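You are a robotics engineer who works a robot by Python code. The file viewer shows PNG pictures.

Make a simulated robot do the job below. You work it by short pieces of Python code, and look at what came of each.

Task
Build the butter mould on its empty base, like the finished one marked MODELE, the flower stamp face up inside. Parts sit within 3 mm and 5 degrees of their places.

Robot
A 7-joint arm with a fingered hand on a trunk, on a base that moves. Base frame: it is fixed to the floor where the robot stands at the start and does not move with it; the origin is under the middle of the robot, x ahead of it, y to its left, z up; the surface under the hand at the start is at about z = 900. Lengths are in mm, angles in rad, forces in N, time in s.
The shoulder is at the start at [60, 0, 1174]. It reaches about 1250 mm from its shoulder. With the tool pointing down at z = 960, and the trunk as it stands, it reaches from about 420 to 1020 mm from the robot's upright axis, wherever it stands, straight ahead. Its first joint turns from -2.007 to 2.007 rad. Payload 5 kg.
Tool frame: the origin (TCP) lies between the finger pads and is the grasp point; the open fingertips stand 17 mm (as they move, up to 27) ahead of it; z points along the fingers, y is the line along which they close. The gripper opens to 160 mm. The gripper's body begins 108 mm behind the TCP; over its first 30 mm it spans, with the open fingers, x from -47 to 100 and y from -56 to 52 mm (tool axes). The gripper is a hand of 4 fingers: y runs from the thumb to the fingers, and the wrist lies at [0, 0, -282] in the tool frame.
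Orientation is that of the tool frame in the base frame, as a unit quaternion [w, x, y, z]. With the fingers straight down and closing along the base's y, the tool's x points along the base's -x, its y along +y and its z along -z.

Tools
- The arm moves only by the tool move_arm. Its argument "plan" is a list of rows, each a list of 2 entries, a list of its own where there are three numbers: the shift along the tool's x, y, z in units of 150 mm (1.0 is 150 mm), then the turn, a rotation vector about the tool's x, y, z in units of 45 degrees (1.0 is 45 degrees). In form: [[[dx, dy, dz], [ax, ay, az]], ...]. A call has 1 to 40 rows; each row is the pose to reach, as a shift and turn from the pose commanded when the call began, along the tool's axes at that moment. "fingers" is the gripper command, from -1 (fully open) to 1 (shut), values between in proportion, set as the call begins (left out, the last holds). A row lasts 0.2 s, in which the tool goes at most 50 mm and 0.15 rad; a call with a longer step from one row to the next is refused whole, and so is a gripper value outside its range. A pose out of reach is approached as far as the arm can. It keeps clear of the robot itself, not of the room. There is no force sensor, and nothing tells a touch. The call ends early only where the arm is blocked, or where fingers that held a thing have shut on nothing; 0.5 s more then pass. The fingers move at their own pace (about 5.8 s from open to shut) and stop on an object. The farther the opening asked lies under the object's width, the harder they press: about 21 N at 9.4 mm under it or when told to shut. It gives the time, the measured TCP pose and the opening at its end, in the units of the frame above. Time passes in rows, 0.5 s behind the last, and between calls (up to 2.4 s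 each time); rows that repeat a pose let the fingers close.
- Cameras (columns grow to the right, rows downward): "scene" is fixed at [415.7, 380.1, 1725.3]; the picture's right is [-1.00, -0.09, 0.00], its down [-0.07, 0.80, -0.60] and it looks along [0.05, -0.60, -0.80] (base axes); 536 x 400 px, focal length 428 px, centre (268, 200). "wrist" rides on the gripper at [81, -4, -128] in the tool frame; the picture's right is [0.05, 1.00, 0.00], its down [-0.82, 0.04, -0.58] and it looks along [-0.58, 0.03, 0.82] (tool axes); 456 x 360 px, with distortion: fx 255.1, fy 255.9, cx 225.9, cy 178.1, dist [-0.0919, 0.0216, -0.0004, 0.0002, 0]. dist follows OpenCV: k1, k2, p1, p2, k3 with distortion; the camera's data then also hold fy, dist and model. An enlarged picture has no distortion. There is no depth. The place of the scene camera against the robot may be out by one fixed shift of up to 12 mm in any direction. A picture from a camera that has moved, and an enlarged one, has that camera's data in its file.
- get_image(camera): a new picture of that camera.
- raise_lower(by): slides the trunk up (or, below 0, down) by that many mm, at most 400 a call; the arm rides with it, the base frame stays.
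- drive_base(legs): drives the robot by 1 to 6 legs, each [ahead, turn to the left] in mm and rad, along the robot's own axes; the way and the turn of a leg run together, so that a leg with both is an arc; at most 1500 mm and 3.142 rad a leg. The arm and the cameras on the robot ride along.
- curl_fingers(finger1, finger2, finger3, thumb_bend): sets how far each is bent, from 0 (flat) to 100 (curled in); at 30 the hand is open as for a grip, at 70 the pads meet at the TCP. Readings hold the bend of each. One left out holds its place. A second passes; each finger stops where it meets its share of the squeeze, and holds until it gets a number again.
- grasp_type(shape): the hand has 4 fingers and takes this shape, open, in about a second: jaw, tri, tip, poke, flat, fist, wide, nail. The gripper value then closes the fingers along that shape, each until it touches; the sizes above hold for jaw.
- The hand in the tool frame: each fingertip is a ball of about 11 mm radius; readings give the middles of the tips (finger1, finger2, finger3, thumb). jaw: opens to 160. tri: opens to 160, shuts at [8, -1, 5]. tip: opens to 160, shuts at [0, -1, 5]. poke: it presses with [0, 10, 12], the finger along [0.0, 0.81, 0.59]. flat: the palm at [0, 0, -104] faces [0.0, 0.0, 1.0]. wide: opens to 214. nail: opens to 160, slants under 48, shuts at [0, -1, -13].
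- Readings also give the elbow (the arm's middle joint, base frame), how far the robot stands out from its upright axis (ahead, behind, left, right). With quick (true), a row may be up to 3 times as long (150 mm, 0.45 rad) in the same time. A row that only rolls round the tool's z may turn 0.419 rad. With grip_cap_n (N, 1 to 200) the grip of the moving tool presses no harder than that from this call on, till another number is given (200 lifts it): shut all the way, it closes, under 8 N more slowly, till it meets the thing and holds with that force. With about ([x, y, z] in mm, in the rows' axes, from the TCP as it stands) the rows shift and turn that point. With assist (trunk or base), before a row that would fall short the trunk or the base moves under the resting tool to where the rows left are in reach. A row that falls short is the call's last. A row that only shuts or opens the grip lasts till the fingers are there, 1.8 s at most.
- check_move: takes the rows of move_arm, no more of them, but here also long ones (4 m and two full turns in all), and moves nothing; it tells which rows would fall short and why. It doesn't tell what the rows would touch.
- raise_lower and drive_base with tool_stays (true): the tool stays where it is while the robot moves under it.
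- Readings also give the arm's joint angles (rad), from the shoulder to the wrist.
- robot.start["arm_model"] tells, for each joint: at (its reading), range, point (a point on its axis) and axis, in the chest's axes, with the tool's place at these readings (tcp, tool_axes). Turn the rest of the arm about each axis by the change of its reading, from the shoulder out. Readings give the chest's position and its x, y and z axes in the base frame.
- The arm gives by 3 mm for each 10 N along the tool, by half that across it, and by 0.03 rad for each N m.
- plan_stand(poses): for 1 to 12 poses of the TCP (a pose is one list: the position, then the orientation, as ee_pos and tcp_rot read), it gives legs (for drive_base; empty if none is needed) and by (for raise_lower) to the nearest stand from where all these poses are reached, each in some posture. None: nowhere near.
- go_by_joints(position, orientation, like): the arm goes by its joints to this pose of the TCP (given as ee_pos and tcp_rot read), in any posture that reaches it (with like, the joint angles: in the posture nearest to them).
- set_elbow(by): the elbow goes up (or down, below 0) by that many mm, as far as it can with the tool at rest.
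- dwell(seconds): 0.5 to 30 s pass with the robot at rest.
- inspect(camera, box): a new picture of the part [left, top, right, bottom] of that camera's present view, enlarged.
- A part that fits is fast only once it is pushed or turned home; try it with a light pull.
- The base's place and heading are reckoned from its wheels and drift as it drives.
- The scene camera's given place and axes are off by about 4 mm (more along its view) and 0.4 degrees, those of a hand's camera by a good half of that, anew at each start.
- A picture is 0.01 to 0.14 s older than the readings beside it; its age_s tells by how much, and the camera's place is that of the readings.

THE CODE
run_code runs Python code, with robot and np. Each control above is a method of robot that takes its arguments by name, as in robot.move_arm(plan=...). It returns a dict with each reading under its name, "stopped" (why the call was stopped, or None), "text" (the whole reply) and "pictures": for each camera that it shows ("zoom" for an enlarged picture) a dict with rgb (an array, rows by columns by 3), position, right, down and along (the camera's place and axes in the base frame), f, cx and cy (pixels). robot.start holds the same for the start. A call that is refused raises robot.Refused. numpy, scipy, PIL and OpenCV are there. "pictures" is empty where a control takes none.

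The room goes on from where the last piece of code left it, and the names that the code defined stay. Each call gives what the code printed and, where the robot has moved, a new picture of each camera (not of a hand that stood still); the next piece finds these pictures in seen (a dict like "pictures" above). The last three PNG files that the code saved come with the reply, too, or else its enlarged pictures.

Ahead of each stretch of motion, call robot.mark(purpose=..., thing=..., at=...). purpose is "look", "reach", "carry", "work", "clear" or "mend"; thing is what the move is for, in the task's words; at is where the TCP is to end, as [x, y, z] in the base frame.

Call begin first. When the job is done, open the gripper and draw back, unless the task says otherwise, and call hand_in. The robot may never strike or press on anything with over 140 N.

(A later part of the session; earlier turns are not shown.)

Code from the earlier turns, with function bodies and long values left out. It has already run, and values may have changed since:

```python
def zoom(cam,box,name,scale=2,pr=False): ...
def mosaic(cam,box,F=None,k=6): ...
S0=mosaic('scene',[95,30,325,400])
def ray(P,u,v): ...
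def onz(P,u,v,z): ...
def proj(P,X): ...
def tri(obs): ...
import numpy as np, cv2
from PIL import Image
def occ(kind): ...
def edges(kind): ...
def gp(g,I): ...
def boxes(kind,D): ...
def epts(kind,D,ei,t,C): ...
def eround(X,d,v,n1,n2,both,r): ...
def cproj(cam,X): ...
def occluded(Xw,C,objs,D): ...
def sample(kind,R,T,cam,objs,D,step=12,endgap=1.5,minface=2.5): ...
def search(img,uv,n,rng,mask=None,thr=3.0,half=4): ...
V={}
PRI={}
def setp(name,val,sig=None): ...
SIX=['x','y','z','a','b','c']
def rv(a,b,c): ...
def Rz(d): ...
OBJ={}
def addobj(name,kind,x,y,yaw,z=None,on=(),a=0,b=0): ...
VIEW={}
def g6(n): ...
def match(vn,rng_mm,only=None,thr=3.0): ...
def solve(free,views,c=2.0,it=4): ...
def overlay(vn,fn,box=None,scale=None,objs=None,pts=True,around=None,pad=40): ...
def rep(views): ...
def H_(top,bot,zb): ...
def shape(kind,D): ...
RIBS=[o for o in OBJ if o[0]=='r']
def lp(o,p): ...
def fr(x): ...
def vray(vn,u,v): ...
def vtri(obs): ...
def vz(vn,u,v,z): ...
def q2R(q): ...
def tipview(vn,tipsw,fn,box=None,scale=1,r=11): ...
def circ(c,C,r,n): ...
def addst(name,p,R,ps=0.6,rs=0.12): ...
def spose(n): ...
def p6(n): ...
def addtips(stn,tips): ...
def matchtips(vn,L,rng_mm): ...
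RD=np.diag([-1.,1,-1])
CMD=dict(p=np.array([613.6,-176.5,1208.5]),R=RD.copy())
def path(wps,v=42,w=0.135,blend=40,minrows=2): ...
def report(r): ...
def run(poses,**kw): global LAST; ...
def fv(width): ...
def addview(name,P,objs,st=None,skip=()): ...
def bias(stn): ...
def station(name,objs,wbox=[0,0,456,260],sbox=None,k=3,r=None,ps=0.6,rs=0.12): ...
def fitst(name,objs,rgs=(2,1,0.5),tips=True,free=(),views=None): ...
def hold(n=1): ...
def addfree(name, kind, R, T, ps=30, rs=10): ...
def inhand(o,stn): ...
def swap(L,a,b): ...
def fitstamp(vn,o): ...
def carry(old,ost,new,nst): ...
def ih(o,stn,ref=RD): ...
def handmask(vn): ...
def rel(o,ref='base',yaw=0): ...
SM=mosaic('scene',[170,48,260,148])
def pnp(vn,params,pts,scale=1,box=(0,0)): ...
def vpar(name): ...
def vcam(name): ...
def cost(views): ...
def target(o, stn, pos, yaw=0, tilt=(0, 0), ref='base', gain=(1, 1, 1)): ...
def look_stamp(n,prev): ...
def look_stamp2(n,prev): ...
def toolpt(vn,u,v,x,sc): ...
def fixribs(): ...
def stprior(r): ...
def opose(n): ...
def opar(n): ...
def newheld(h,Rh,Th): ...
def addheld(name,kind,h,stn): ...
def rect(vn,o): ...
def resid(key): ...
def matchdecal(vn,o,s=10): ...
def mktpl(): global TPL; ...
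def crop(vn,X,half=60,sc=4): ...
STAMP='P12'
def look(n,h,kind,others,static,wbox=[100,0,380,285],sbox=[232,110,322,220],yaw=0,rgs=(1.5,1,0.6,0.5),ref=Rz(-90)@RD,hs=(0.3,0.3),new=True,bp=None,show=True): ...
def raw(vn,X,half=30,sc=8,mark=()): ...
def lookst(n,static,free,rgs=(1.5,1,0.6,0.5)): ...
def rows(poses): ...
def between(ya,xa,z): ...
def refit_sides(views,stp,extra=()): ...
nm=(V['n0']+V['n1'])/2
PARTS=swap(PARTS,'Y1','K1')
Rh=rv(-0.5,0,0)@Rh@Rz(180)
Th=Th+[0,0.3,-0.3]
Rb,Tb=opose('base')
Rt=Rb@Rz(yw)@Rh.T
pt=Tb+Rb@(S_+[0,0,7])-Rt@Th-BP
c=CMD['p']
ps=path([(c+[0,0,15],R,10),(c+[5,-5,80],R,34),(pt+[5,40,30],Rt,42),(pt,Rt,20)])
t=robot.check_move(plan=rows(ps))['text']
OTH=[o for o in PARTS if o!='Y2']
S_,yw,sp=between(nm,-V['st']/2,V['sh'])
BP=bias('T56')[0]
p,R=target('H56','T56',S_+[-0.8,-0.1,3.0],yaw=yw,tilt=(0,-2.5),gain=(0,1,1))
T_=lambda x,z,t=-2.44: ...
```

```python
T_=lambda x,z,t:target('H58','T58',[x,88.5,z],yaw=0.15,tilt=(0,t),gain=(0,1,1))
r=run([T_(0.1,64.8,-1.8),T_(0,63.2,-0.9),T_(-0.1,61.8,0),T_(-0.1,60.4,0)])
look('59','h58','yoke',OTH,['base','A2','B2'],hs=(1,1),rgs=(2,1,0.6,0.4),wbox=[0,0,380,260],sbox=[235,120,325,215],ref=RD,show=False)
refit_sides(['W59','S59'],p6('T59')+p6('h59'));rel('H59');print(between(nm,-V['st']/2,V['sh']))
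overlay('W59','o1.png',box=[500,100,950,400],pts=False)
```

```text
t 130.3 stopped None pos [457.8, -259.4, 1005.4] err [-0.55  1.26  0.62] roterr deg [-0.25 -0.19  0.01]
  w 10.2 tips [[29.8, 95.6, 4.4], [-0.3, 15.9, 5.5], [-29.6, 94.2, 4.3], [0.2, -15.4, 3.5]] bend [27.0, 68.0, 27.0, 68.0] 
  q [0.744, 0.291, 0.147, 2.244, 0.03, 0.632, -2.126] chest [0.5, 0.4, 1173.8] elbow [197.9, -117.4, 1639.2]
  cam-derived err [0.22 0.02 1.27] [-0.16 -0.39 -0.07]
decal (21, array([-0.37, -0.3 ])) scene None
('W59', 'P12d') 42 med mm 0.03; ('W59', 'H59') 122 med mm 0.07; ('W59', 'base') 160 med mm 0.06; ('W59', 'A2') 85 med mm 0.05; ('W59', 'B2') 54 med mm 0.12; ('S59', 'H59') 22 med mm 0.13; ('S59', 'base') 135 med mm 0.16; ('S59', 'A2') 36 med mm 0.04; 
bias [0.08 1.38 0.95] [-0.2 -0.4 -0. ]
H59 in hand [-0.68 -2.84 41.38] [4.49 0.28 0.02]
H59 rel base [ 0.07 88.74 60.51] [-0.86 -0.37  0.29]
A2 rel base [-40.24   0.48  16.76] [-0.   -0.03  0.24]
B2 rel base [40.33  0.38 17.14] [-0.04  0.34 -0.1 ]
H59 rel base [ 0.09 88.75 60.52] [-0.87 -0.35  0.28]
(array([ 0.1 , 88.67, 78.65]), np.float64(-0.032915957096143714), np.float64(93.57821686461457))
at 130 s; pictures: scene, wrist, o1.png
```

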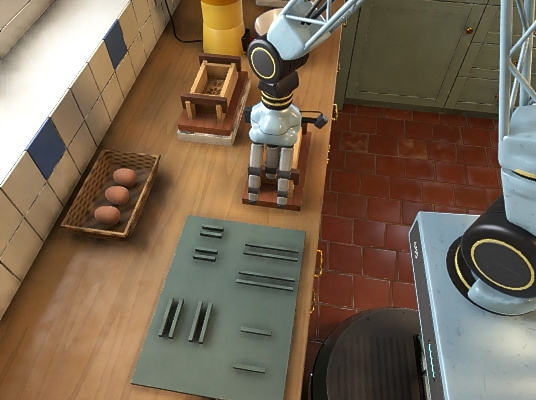

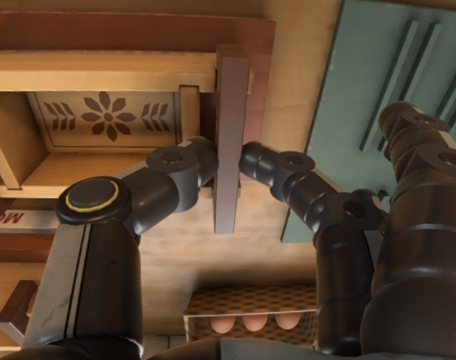

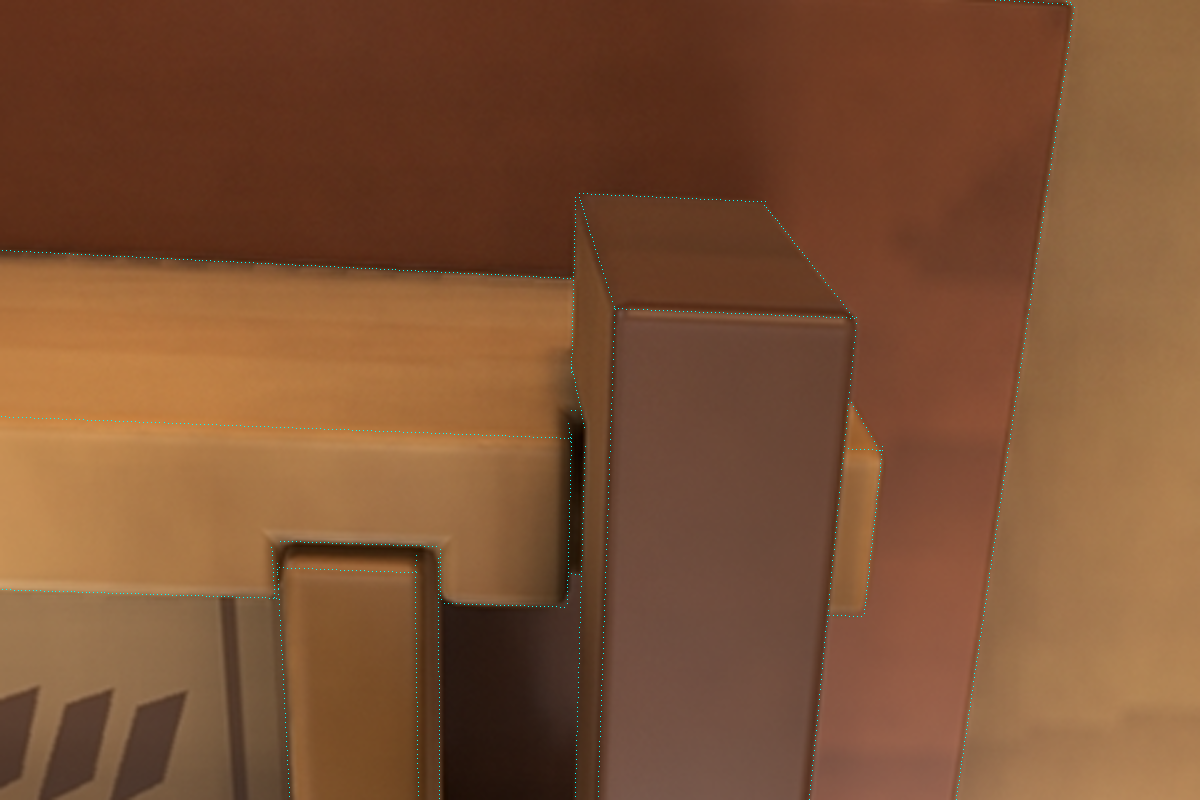

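```python
c=CMD['p'];R=Rz(-0.2)@CMD['R']
r=run([(c+Rb@[0,-0.35,-0.6],R),(c+Rb@[0,-0.35,-2.2],R),(c+Rb@[0,-0.35,-4.0],R)])
look('60','h59','yoke',OTH,['base','A2'],hs=(1,1),rgs=(1,0.6,0.4),wbox=[0,0,380,260],sbox=[235,120,325,215],ref=RD,show=False)
overlay('W60','o1.png',box=[500,100,950,400],pts=False,scale=2);overlay('S60','o2.png',around=['H60'],pts=False,scale=3)
```

```text
t 131.1 stopped None pos [459.0, -260.3, 1002.2] err [0.68 0.71 1.42] roterr deg [-0.25 -0.18  0.21]
  w 10.2 tips [[29.8, 95.6, 4.4], [-0.3, 15.9, 5.5], [-29.6, 94.2, 4.3], [0.2, -15.4, 3.5]] bend [27.0, 68.0, 27.0, 68.0] 
  q [0.744, 0.298, 0.147, 2.246, 0.028, 0.625, -2.124] chest [0.6, 0.4, 1173.9] elbow [202.7, -121.3, 1639.5]
  cam-derived err [ 1.55 -1.17  1.93] [-0.27 -0.27  0.17]
decal (21, array([-0.42, -0.39])) scene None
('W60', 'P12d') 42 med mm 0.03; ('W60', 'H60') 116 med mm 0.06; ('W60', 'base') 160 med mm 0.10; ('W60', 'A2') 93 med mm 0.04; ('S60', 'H60') 21 med mm 0.12; ('S60', 'base') 133 med mm 0.16; ('S60', 'A2') 36 med mm 0.06; 
bias [0.4  1.38 1.69] [-0.29 -0.4   0.15]
H60 in hand [-0.36 -2.82 41.15] [4.43 0.68 0.04]
H60 rel base [ 0.08 88.35 57.48] [-0.88  0.01  0.23]
at 131 s; pictures: scene, wrist, o1.png, o2.png
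```

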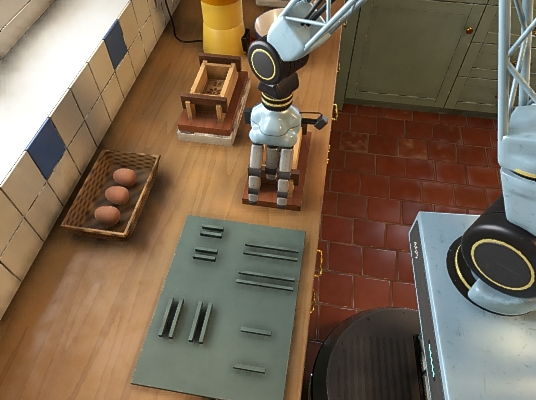

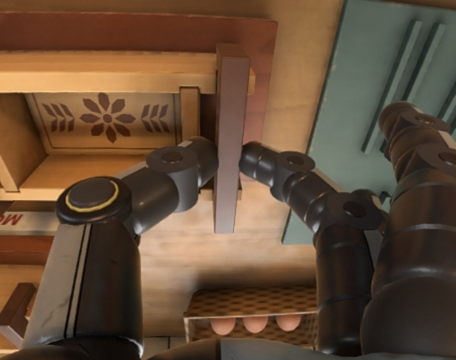

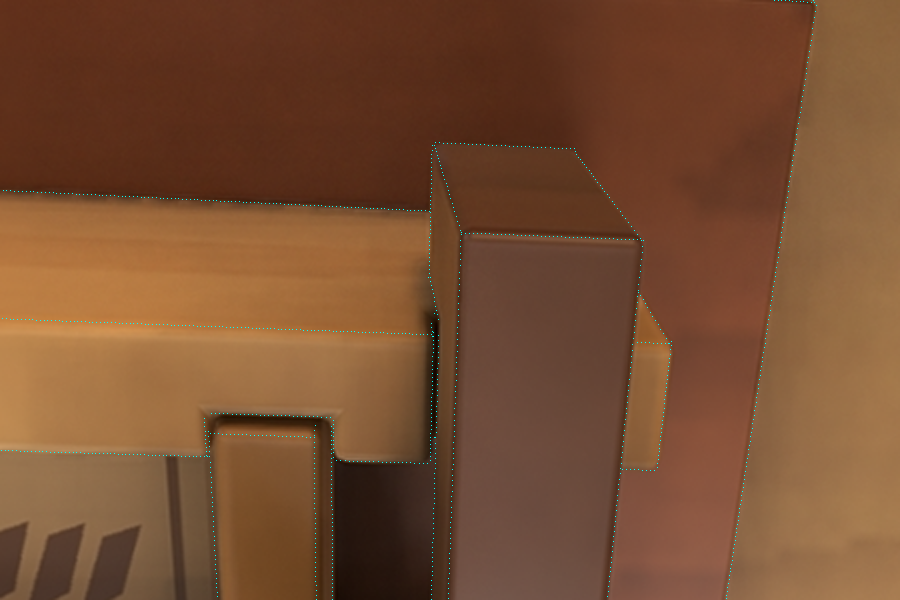

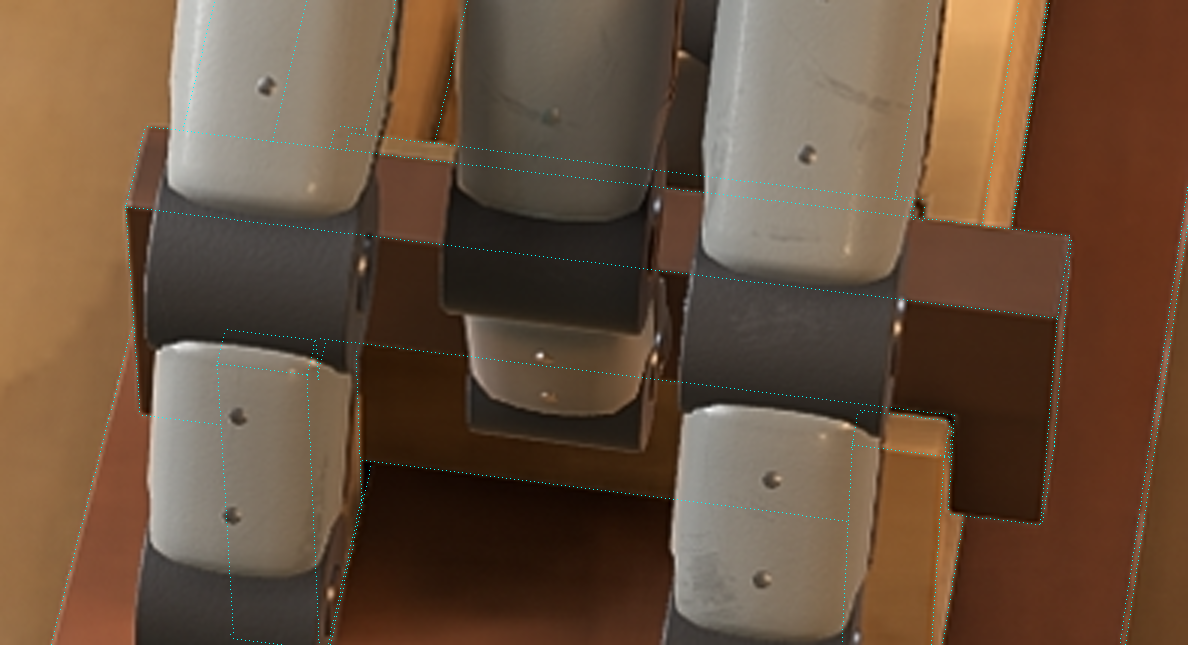

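```python
r=run(hold(1),fingers=fv(26))
addfree('K2','yoke',Rb,Tb+Rb@[0,88.6,50.7]);PARTS=swap(PARTS,'Y2','K2')
station('61',PARTS+RIBS,wbox=[0,0,380,260],sbox=[235,120,325,215],ps=1.0);handmask('W61');handmask('S61')
lookst('61',['base','A2'],['K2'],rgs=(1.5,1,0.6,0.4));rel('K2');overlay('S61','o1.png',around=['K2'],pts=False,scale=3);overlay('W61','o2.png',pts=False,scale=0.9)
```

```text
t 132.6 stopped None pos [458.5, -259.7, 999.8] err [ 0.18  1.31 -0.98] roterr deg [ 0.21 -0.18 -0.36]
  w 32.5 tips [[29.6, 124.5, -14.8], [0.3, 23.0, 5.5], [-29.9, 122.0, -13.1], [-0.1, -31.6, 4.4]] bend [2.0, 64.0, 4.0, 61.0] 
  q [0.747, 0.302, 0.147, 2.244, 0.035, 0.627, -2.124] chest [0.8, 0.3, 1173.7] elbow [203.5, -123.7, 1639.1]
  cam-derived err [ 0.04  0.3  -0.12] [ 0.18 -0.18 -0.32]
decal (19, array([-0.49, -0.35])) scene None
('W61', 'P12d') 38 med mm 0.03; ('W61', 'K2') 135 med mm 0.04; ('W61', 'base') 159 med mm 0.09; ('W61', 'A2') 90 med mm 0.08; ('S61', 'K2') 21 med mm 0.08; ('S61', 'base') 122 med mm 0.17; ('S61', 'A2') 38 med mm 0.15; 
bias [ 0.47  1.46 -0.08] [ 0.07 -0.33 -0.37]
K2 rel base [-0.04 87.91 51.05] [-0.15  0.01 -0.16]
at 133 s; pictures: scene, wrist, o1.png, o2.png
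```

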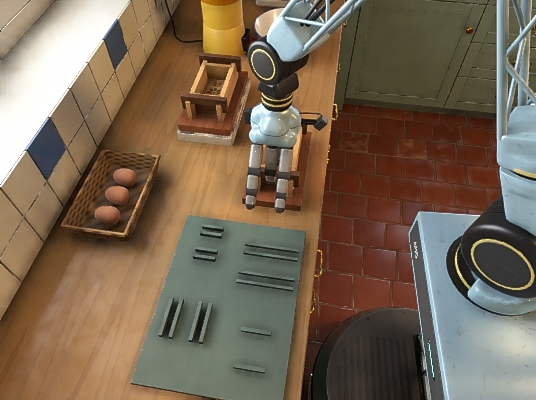

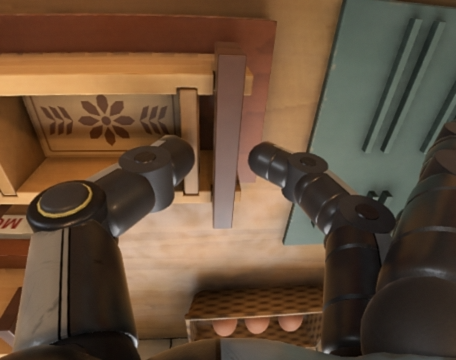

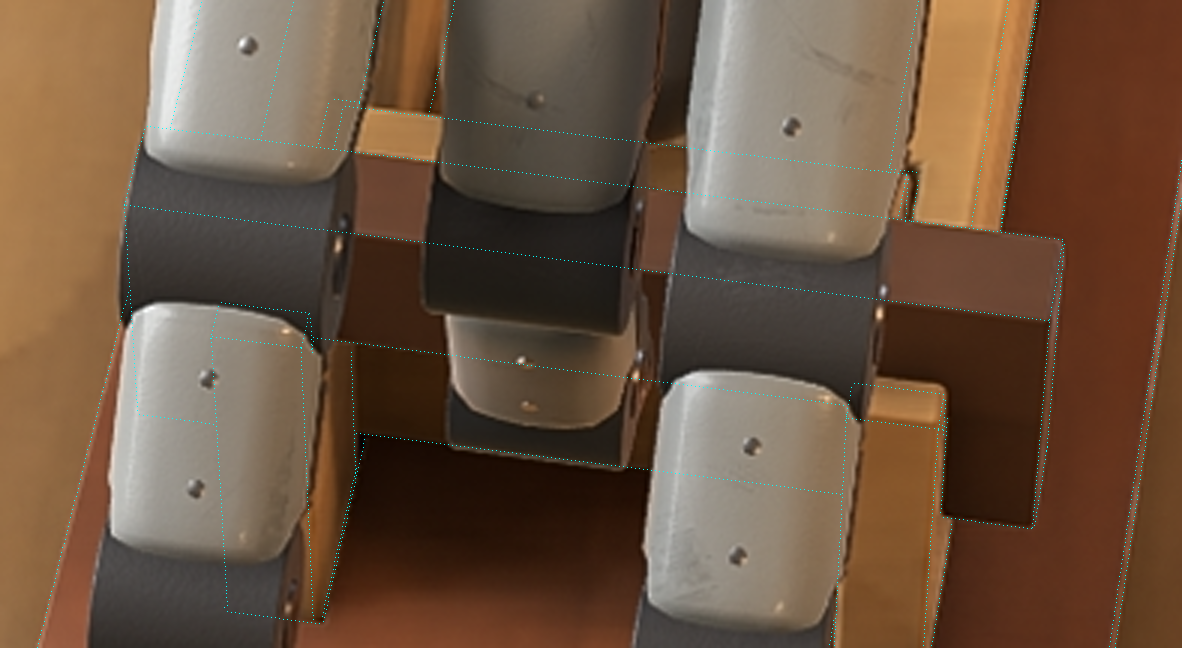

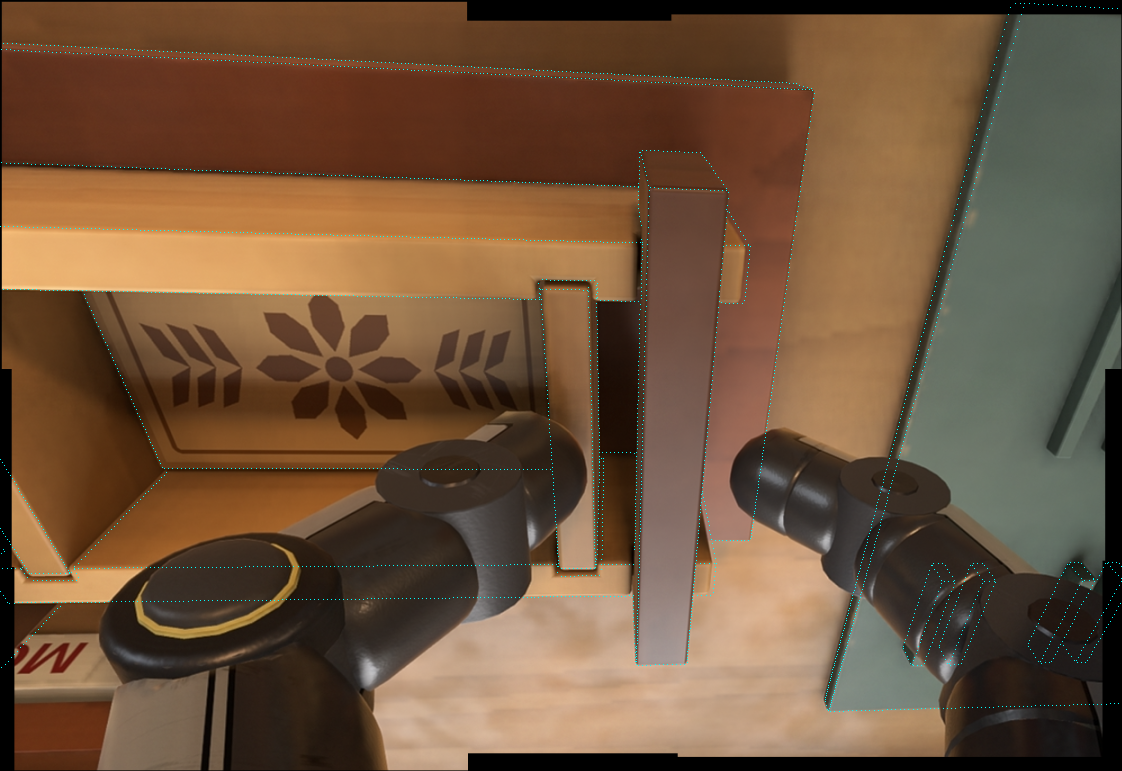

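```python
c=CMD['p'];R=CMD['R'];end=np.array([590.,-190,1190])
robot.mark(purpose='clear',thing='butter mould',at=end.tolist())
r=run(path([(c+[0,0,8],R,8),(c+[0,0,55],R,24)]))
station('62',PARTS+RIBS,wbox=[0,0,380,260],ps=1.0);handmask('W62')
r=run(path([(c+[10,8,110],R,30),(end,Rz(-4.3)@RD,30)]),fingers=-1,grip_cap_n=200)
addview('SF',mosaic('scene',[95,30,325,400]),PARTS+RIBS)
print(matchdecal('W62',STAMP,20),matchdecal('SF',STAMP,20));solve(p6('T62'),['W62'],c=50)
for rg in (1.5,1,0.6): match('W62',rg,['base']);matchdecal('W62',STAMP);solve(p6('T62'),['W62'])
FIN=['A2','B2','F1','F2','K1','K2']
for o in FIN:
    for k in SIX: PRI[o+'.'+k]=(V[o+'.'+k],2 if k in 'xyz' else 1)
for o in ['F1','F2']: PRI[o+'.a']=(0,0.1);V[o+'.a']=0
for rg in (1.5,1,0.6,0.5):
    for v in('W62','SF'): match(v,rg,FIN+['base'])
    solve(p6('T62')+sum([p6(o) for o in FIN],[]),['W62','SF'])
rep(['W62','SF'])
for o in FIN+['P12']: rel(o,yaw=180 if o=='B2' else 0)
Image.fromarray(VIEW['SF']['P']['rgb'][100:1150,400:1385]).save('o1.png');overlay('SF','o2.png',around=FIN+['base'],pts=False);overlay('W62','o3.png',pts=False)
```

```text
t 134.3 stopped None pos [458.4, -259.9, 1054.5] err [ 0.08  1.11 -1.28] roterr deg [ 0.21 -0.3  -0.37]
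  w 27.5 tips [[29.5, 121.5, -11.7], [0.5, 23.4, 6.8], [-30.2, 119.6, -10.0], [-0.6, -26.3, 3.8]] bend [3.0, 64.0, 5.0, 63.0] 
  q [0.754, 0.211, 0.154, 2.21, 0.049, 0.752, -2.131] chest [0.6, 0.4, 1173.8] elbow [170.7, -94.0, 1654.3]
  cam-derived err [0.86 0.01 0.62] [ 0.18 -0.27 -0.31]
t 136.6 stopped None pos [590.2, -189.7, 1188.6] err [ 0.2  0.3 -1.4] roterr deg [0.23 0.11 0.06]
  w 159.8 tips [[29.5, 121.5, -11.7], [0.3, 90.8, 6.1], [-30.2, 119.6, -10.0], [-0.4, -91.9, 3.9]] bend [3.0, 30.0, 5.0, 30.0] 
  q [0.553, 0.199, 0.236, 1.88, -0.047, 1.072, -1.796] chest [0.6, 0.5, 1173.8] elbow [187.6, -64.2, 1654.6]
(23, array([-0.21, -0.79])) (16, array([-0.03,  0.04]))
('SF', 'P12d') 32 med mm 0.03; ('W62', 'P12d') 46 med mm 0.04; ('W62', 'base') 187 med mm 0.12; ('W62', 'A2') 95 med mm 0.06; ('W62', 'B2') 52 med mm 0.13; ('W62', 'F1') 53 med mm 0.11; ('W62', 'F2') 47 med mm 0.05; ('W62', 'K1') 71 med mm 0.11; ('W62', 'K2') 118 med mm 0.09; ('SF', 'base') 195 med mm 0.16; ('SF', 'A2') 86 med mm 0.07; ('SF', 'B2') 65 med mm 0.10; ('SF', 'F1') 31 med mm 0.17; ('SF', 'F2') 31 med mm 0.04; ('SF', 'K1') 79 med mm 0.11; ('SF', 'K2') 84 med mm 0.05; 
A2 rel base [-40.12  -0.79  16.82] [-0.02 -0.14  0.21]
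B2 rel base [40.62 -1.01 16.87] [-0.  -0.1  0.1]
F1 rel base [  0.37 -65.21  23.61] [ 0.03 -0.6   0.39]
F2 rel base [ 0.06 65.56 22.91] [-0.    0.04 -0.19]
K1 rel base [  0.4  -89.33  50.96] [-0.57 -0.29  0.17]
K2 rel base [-0.06 87.75 50.88] [-0.28  0.   -0.15]
P12 rel base [-0.03 -0.65 19.83] [ 0.02 -0.01 -0.02]
at 137 s; pictures: scene, wrist, o1.png, o2.png, o3.png
```

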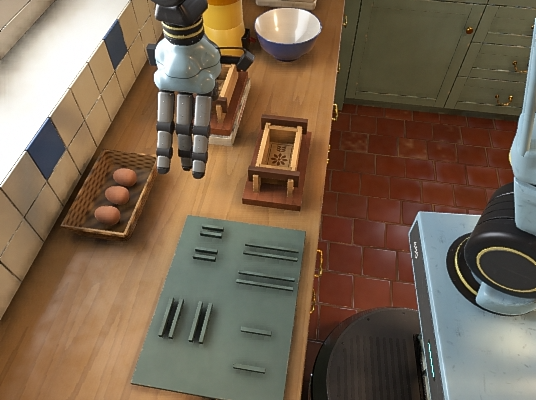

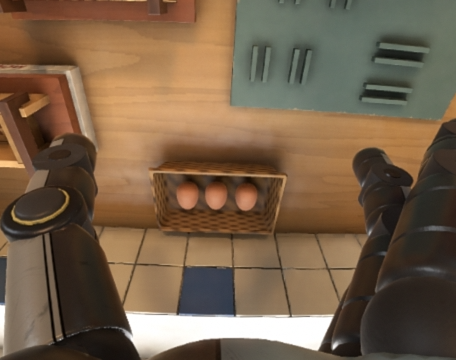

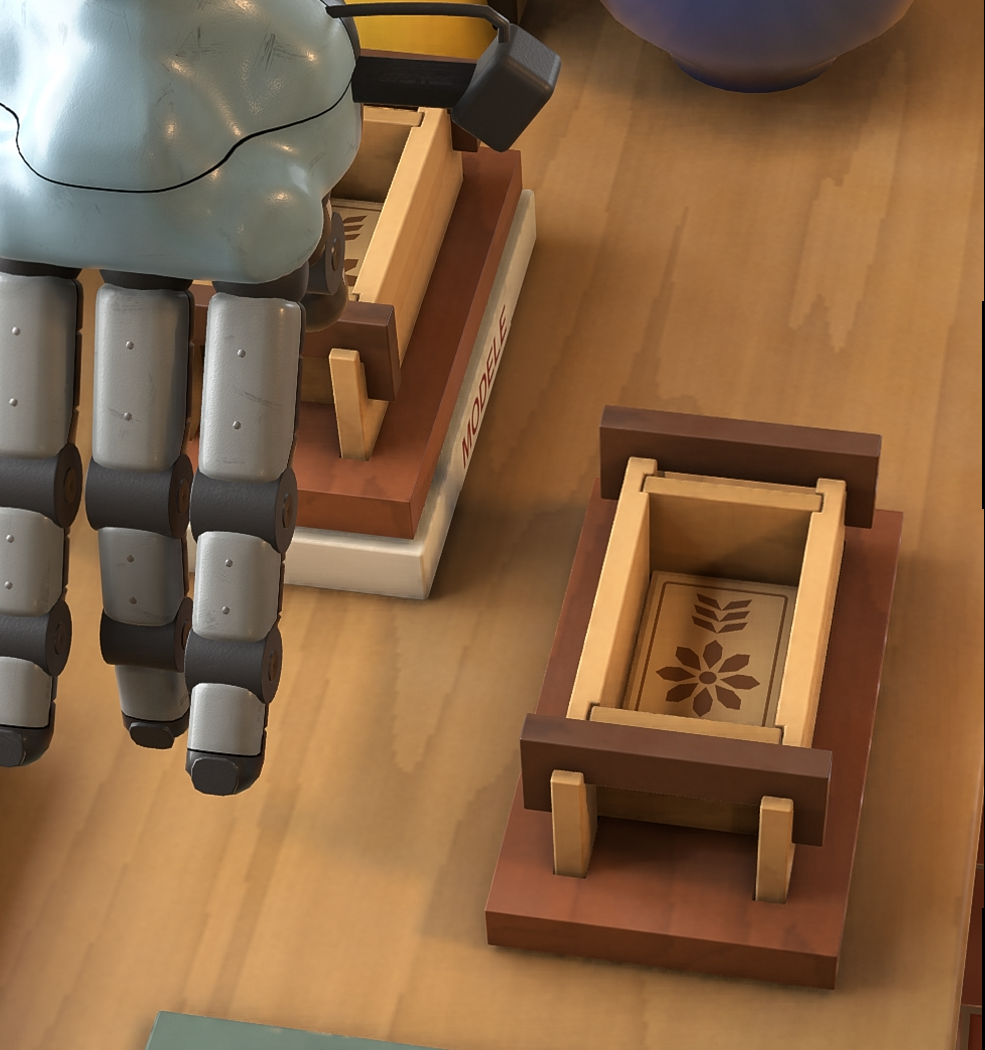

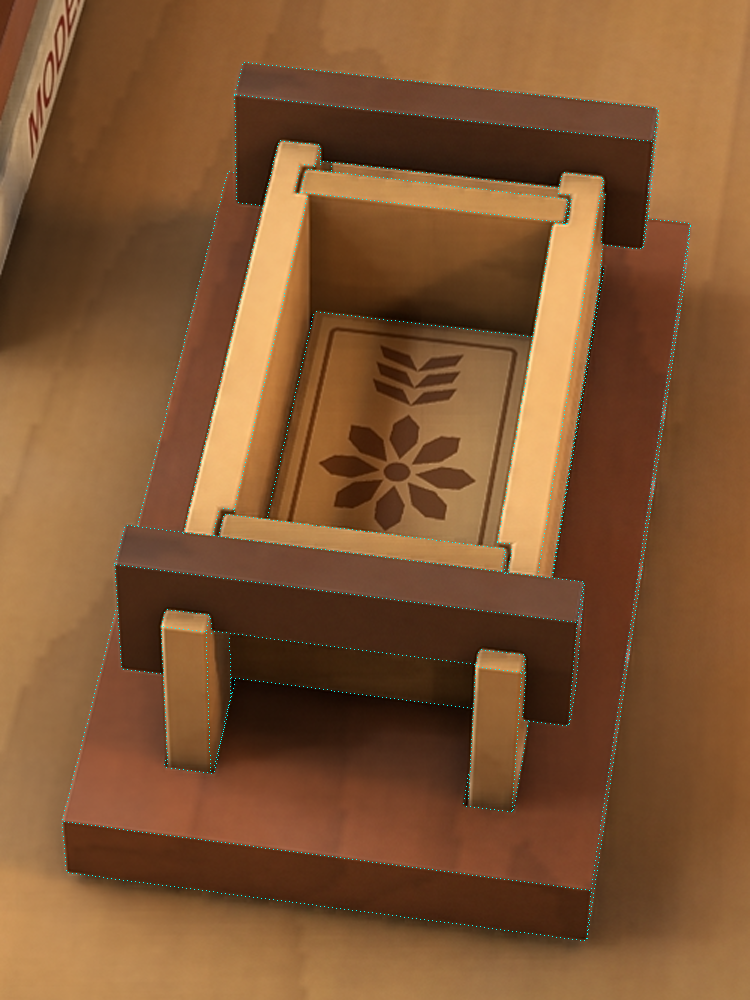

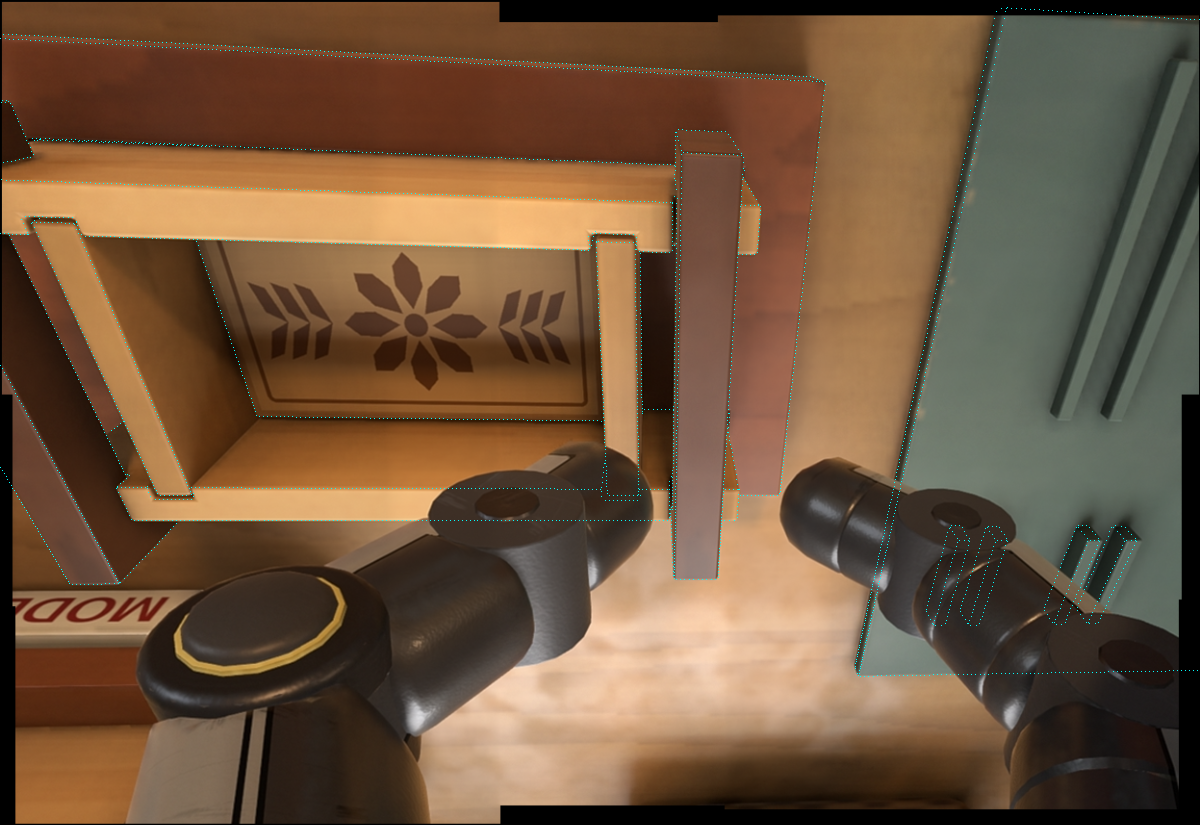

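```python
addview('SM',SM,[]);Rb,Tb=opose('base')
addfree('mbase','base',Rb,np.array([650,-560,927.]));sx=1080/SM['rgb'].shape[1];sy=1200/SM['rgb'].shape[0]
bw,bl,bh=V['bW']/2,V['bL']/2,V['bH']
pnp('SM',['mbase.x','mbase.y','mbase.z','mbase.c'],[(('mbase',p),(u/sx,v/sy)) for p,(u,v) in [([bw,bl,bh],(95,913)),([-bw,bl,bh],(714,986)),([-bw,-bl,bh],(933,285)),([-bw,bl,0],(720,1060))]])
def place():
    Rm2,Tm2=opose('mbase')
    for o in FIN+['P12']:
        R,T=opose(o);addfree('m'+o,OBJ[o]['kind'],Rm2@Rb.T@R,Tm2+Rm2@Rb.T@(T-Tb))
place();VIEW['SM']['objs']=['mbase']+['m'+o for o in FIN+['P12']]
for rg in(2,1,0.6): match('SM',rg,['mbase']);solve(['mbase.x','mbase.y','mbase.z','mbase.c'],['SM']);place()
overlay('SM','o1.png',pts=False)
a=cv2.GaussianBlur(S0['rgb'],(0,0),2).astype(float);b=cv2.GaussianBlur(VIEW['SF']['P']['rgb'],(0,0),2).astype(float)
Image.fromarray(np.clip(abs(a-b)*3,0,255).astype(np.uint8)).resize((554,888)).save('o2.png')
```

```text
pnp [ 648.12 -559.36  929.32   -4.54] [ 0.49  0.19 -0.67 -0.53 -0.07  0.26  0.18  0.14]
at 137 s; pictures: o1.png, o2.png
```

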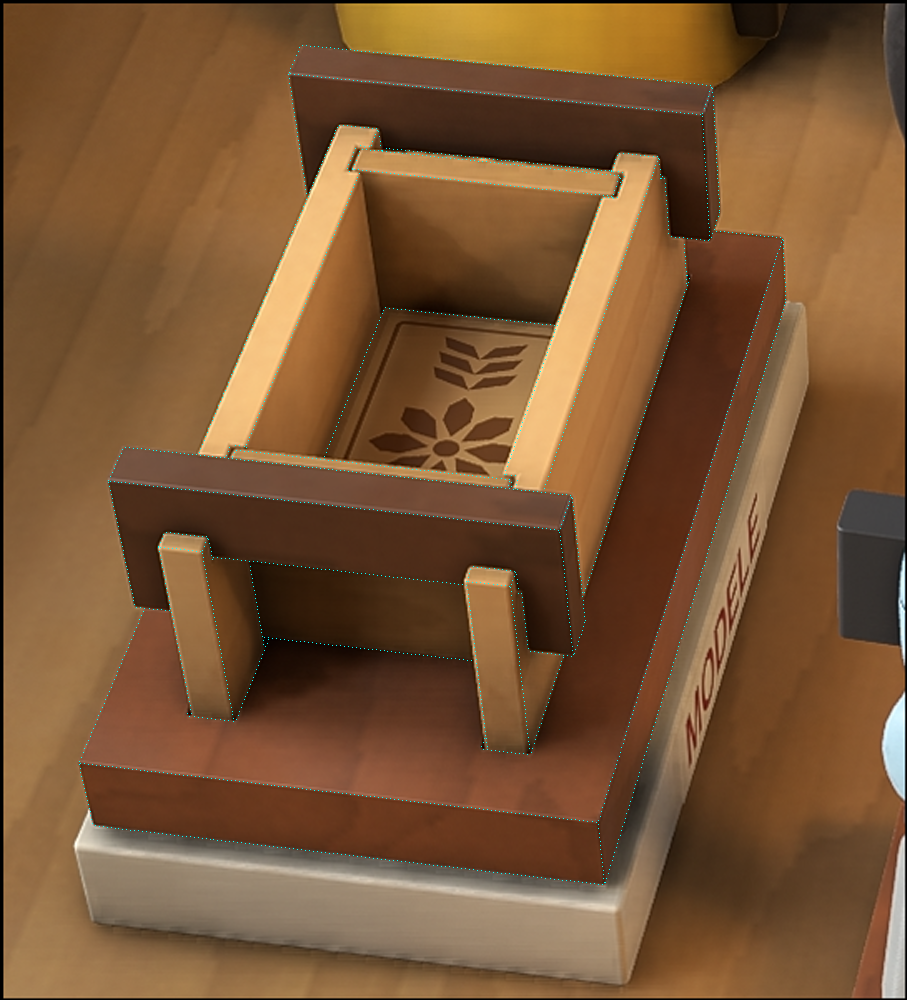

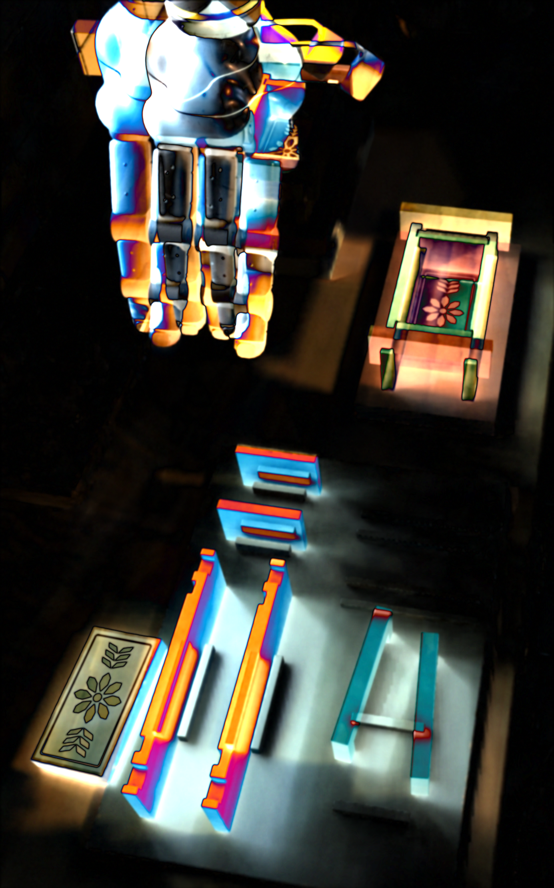

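Request:
hand_in()

```text
Handed in.
```

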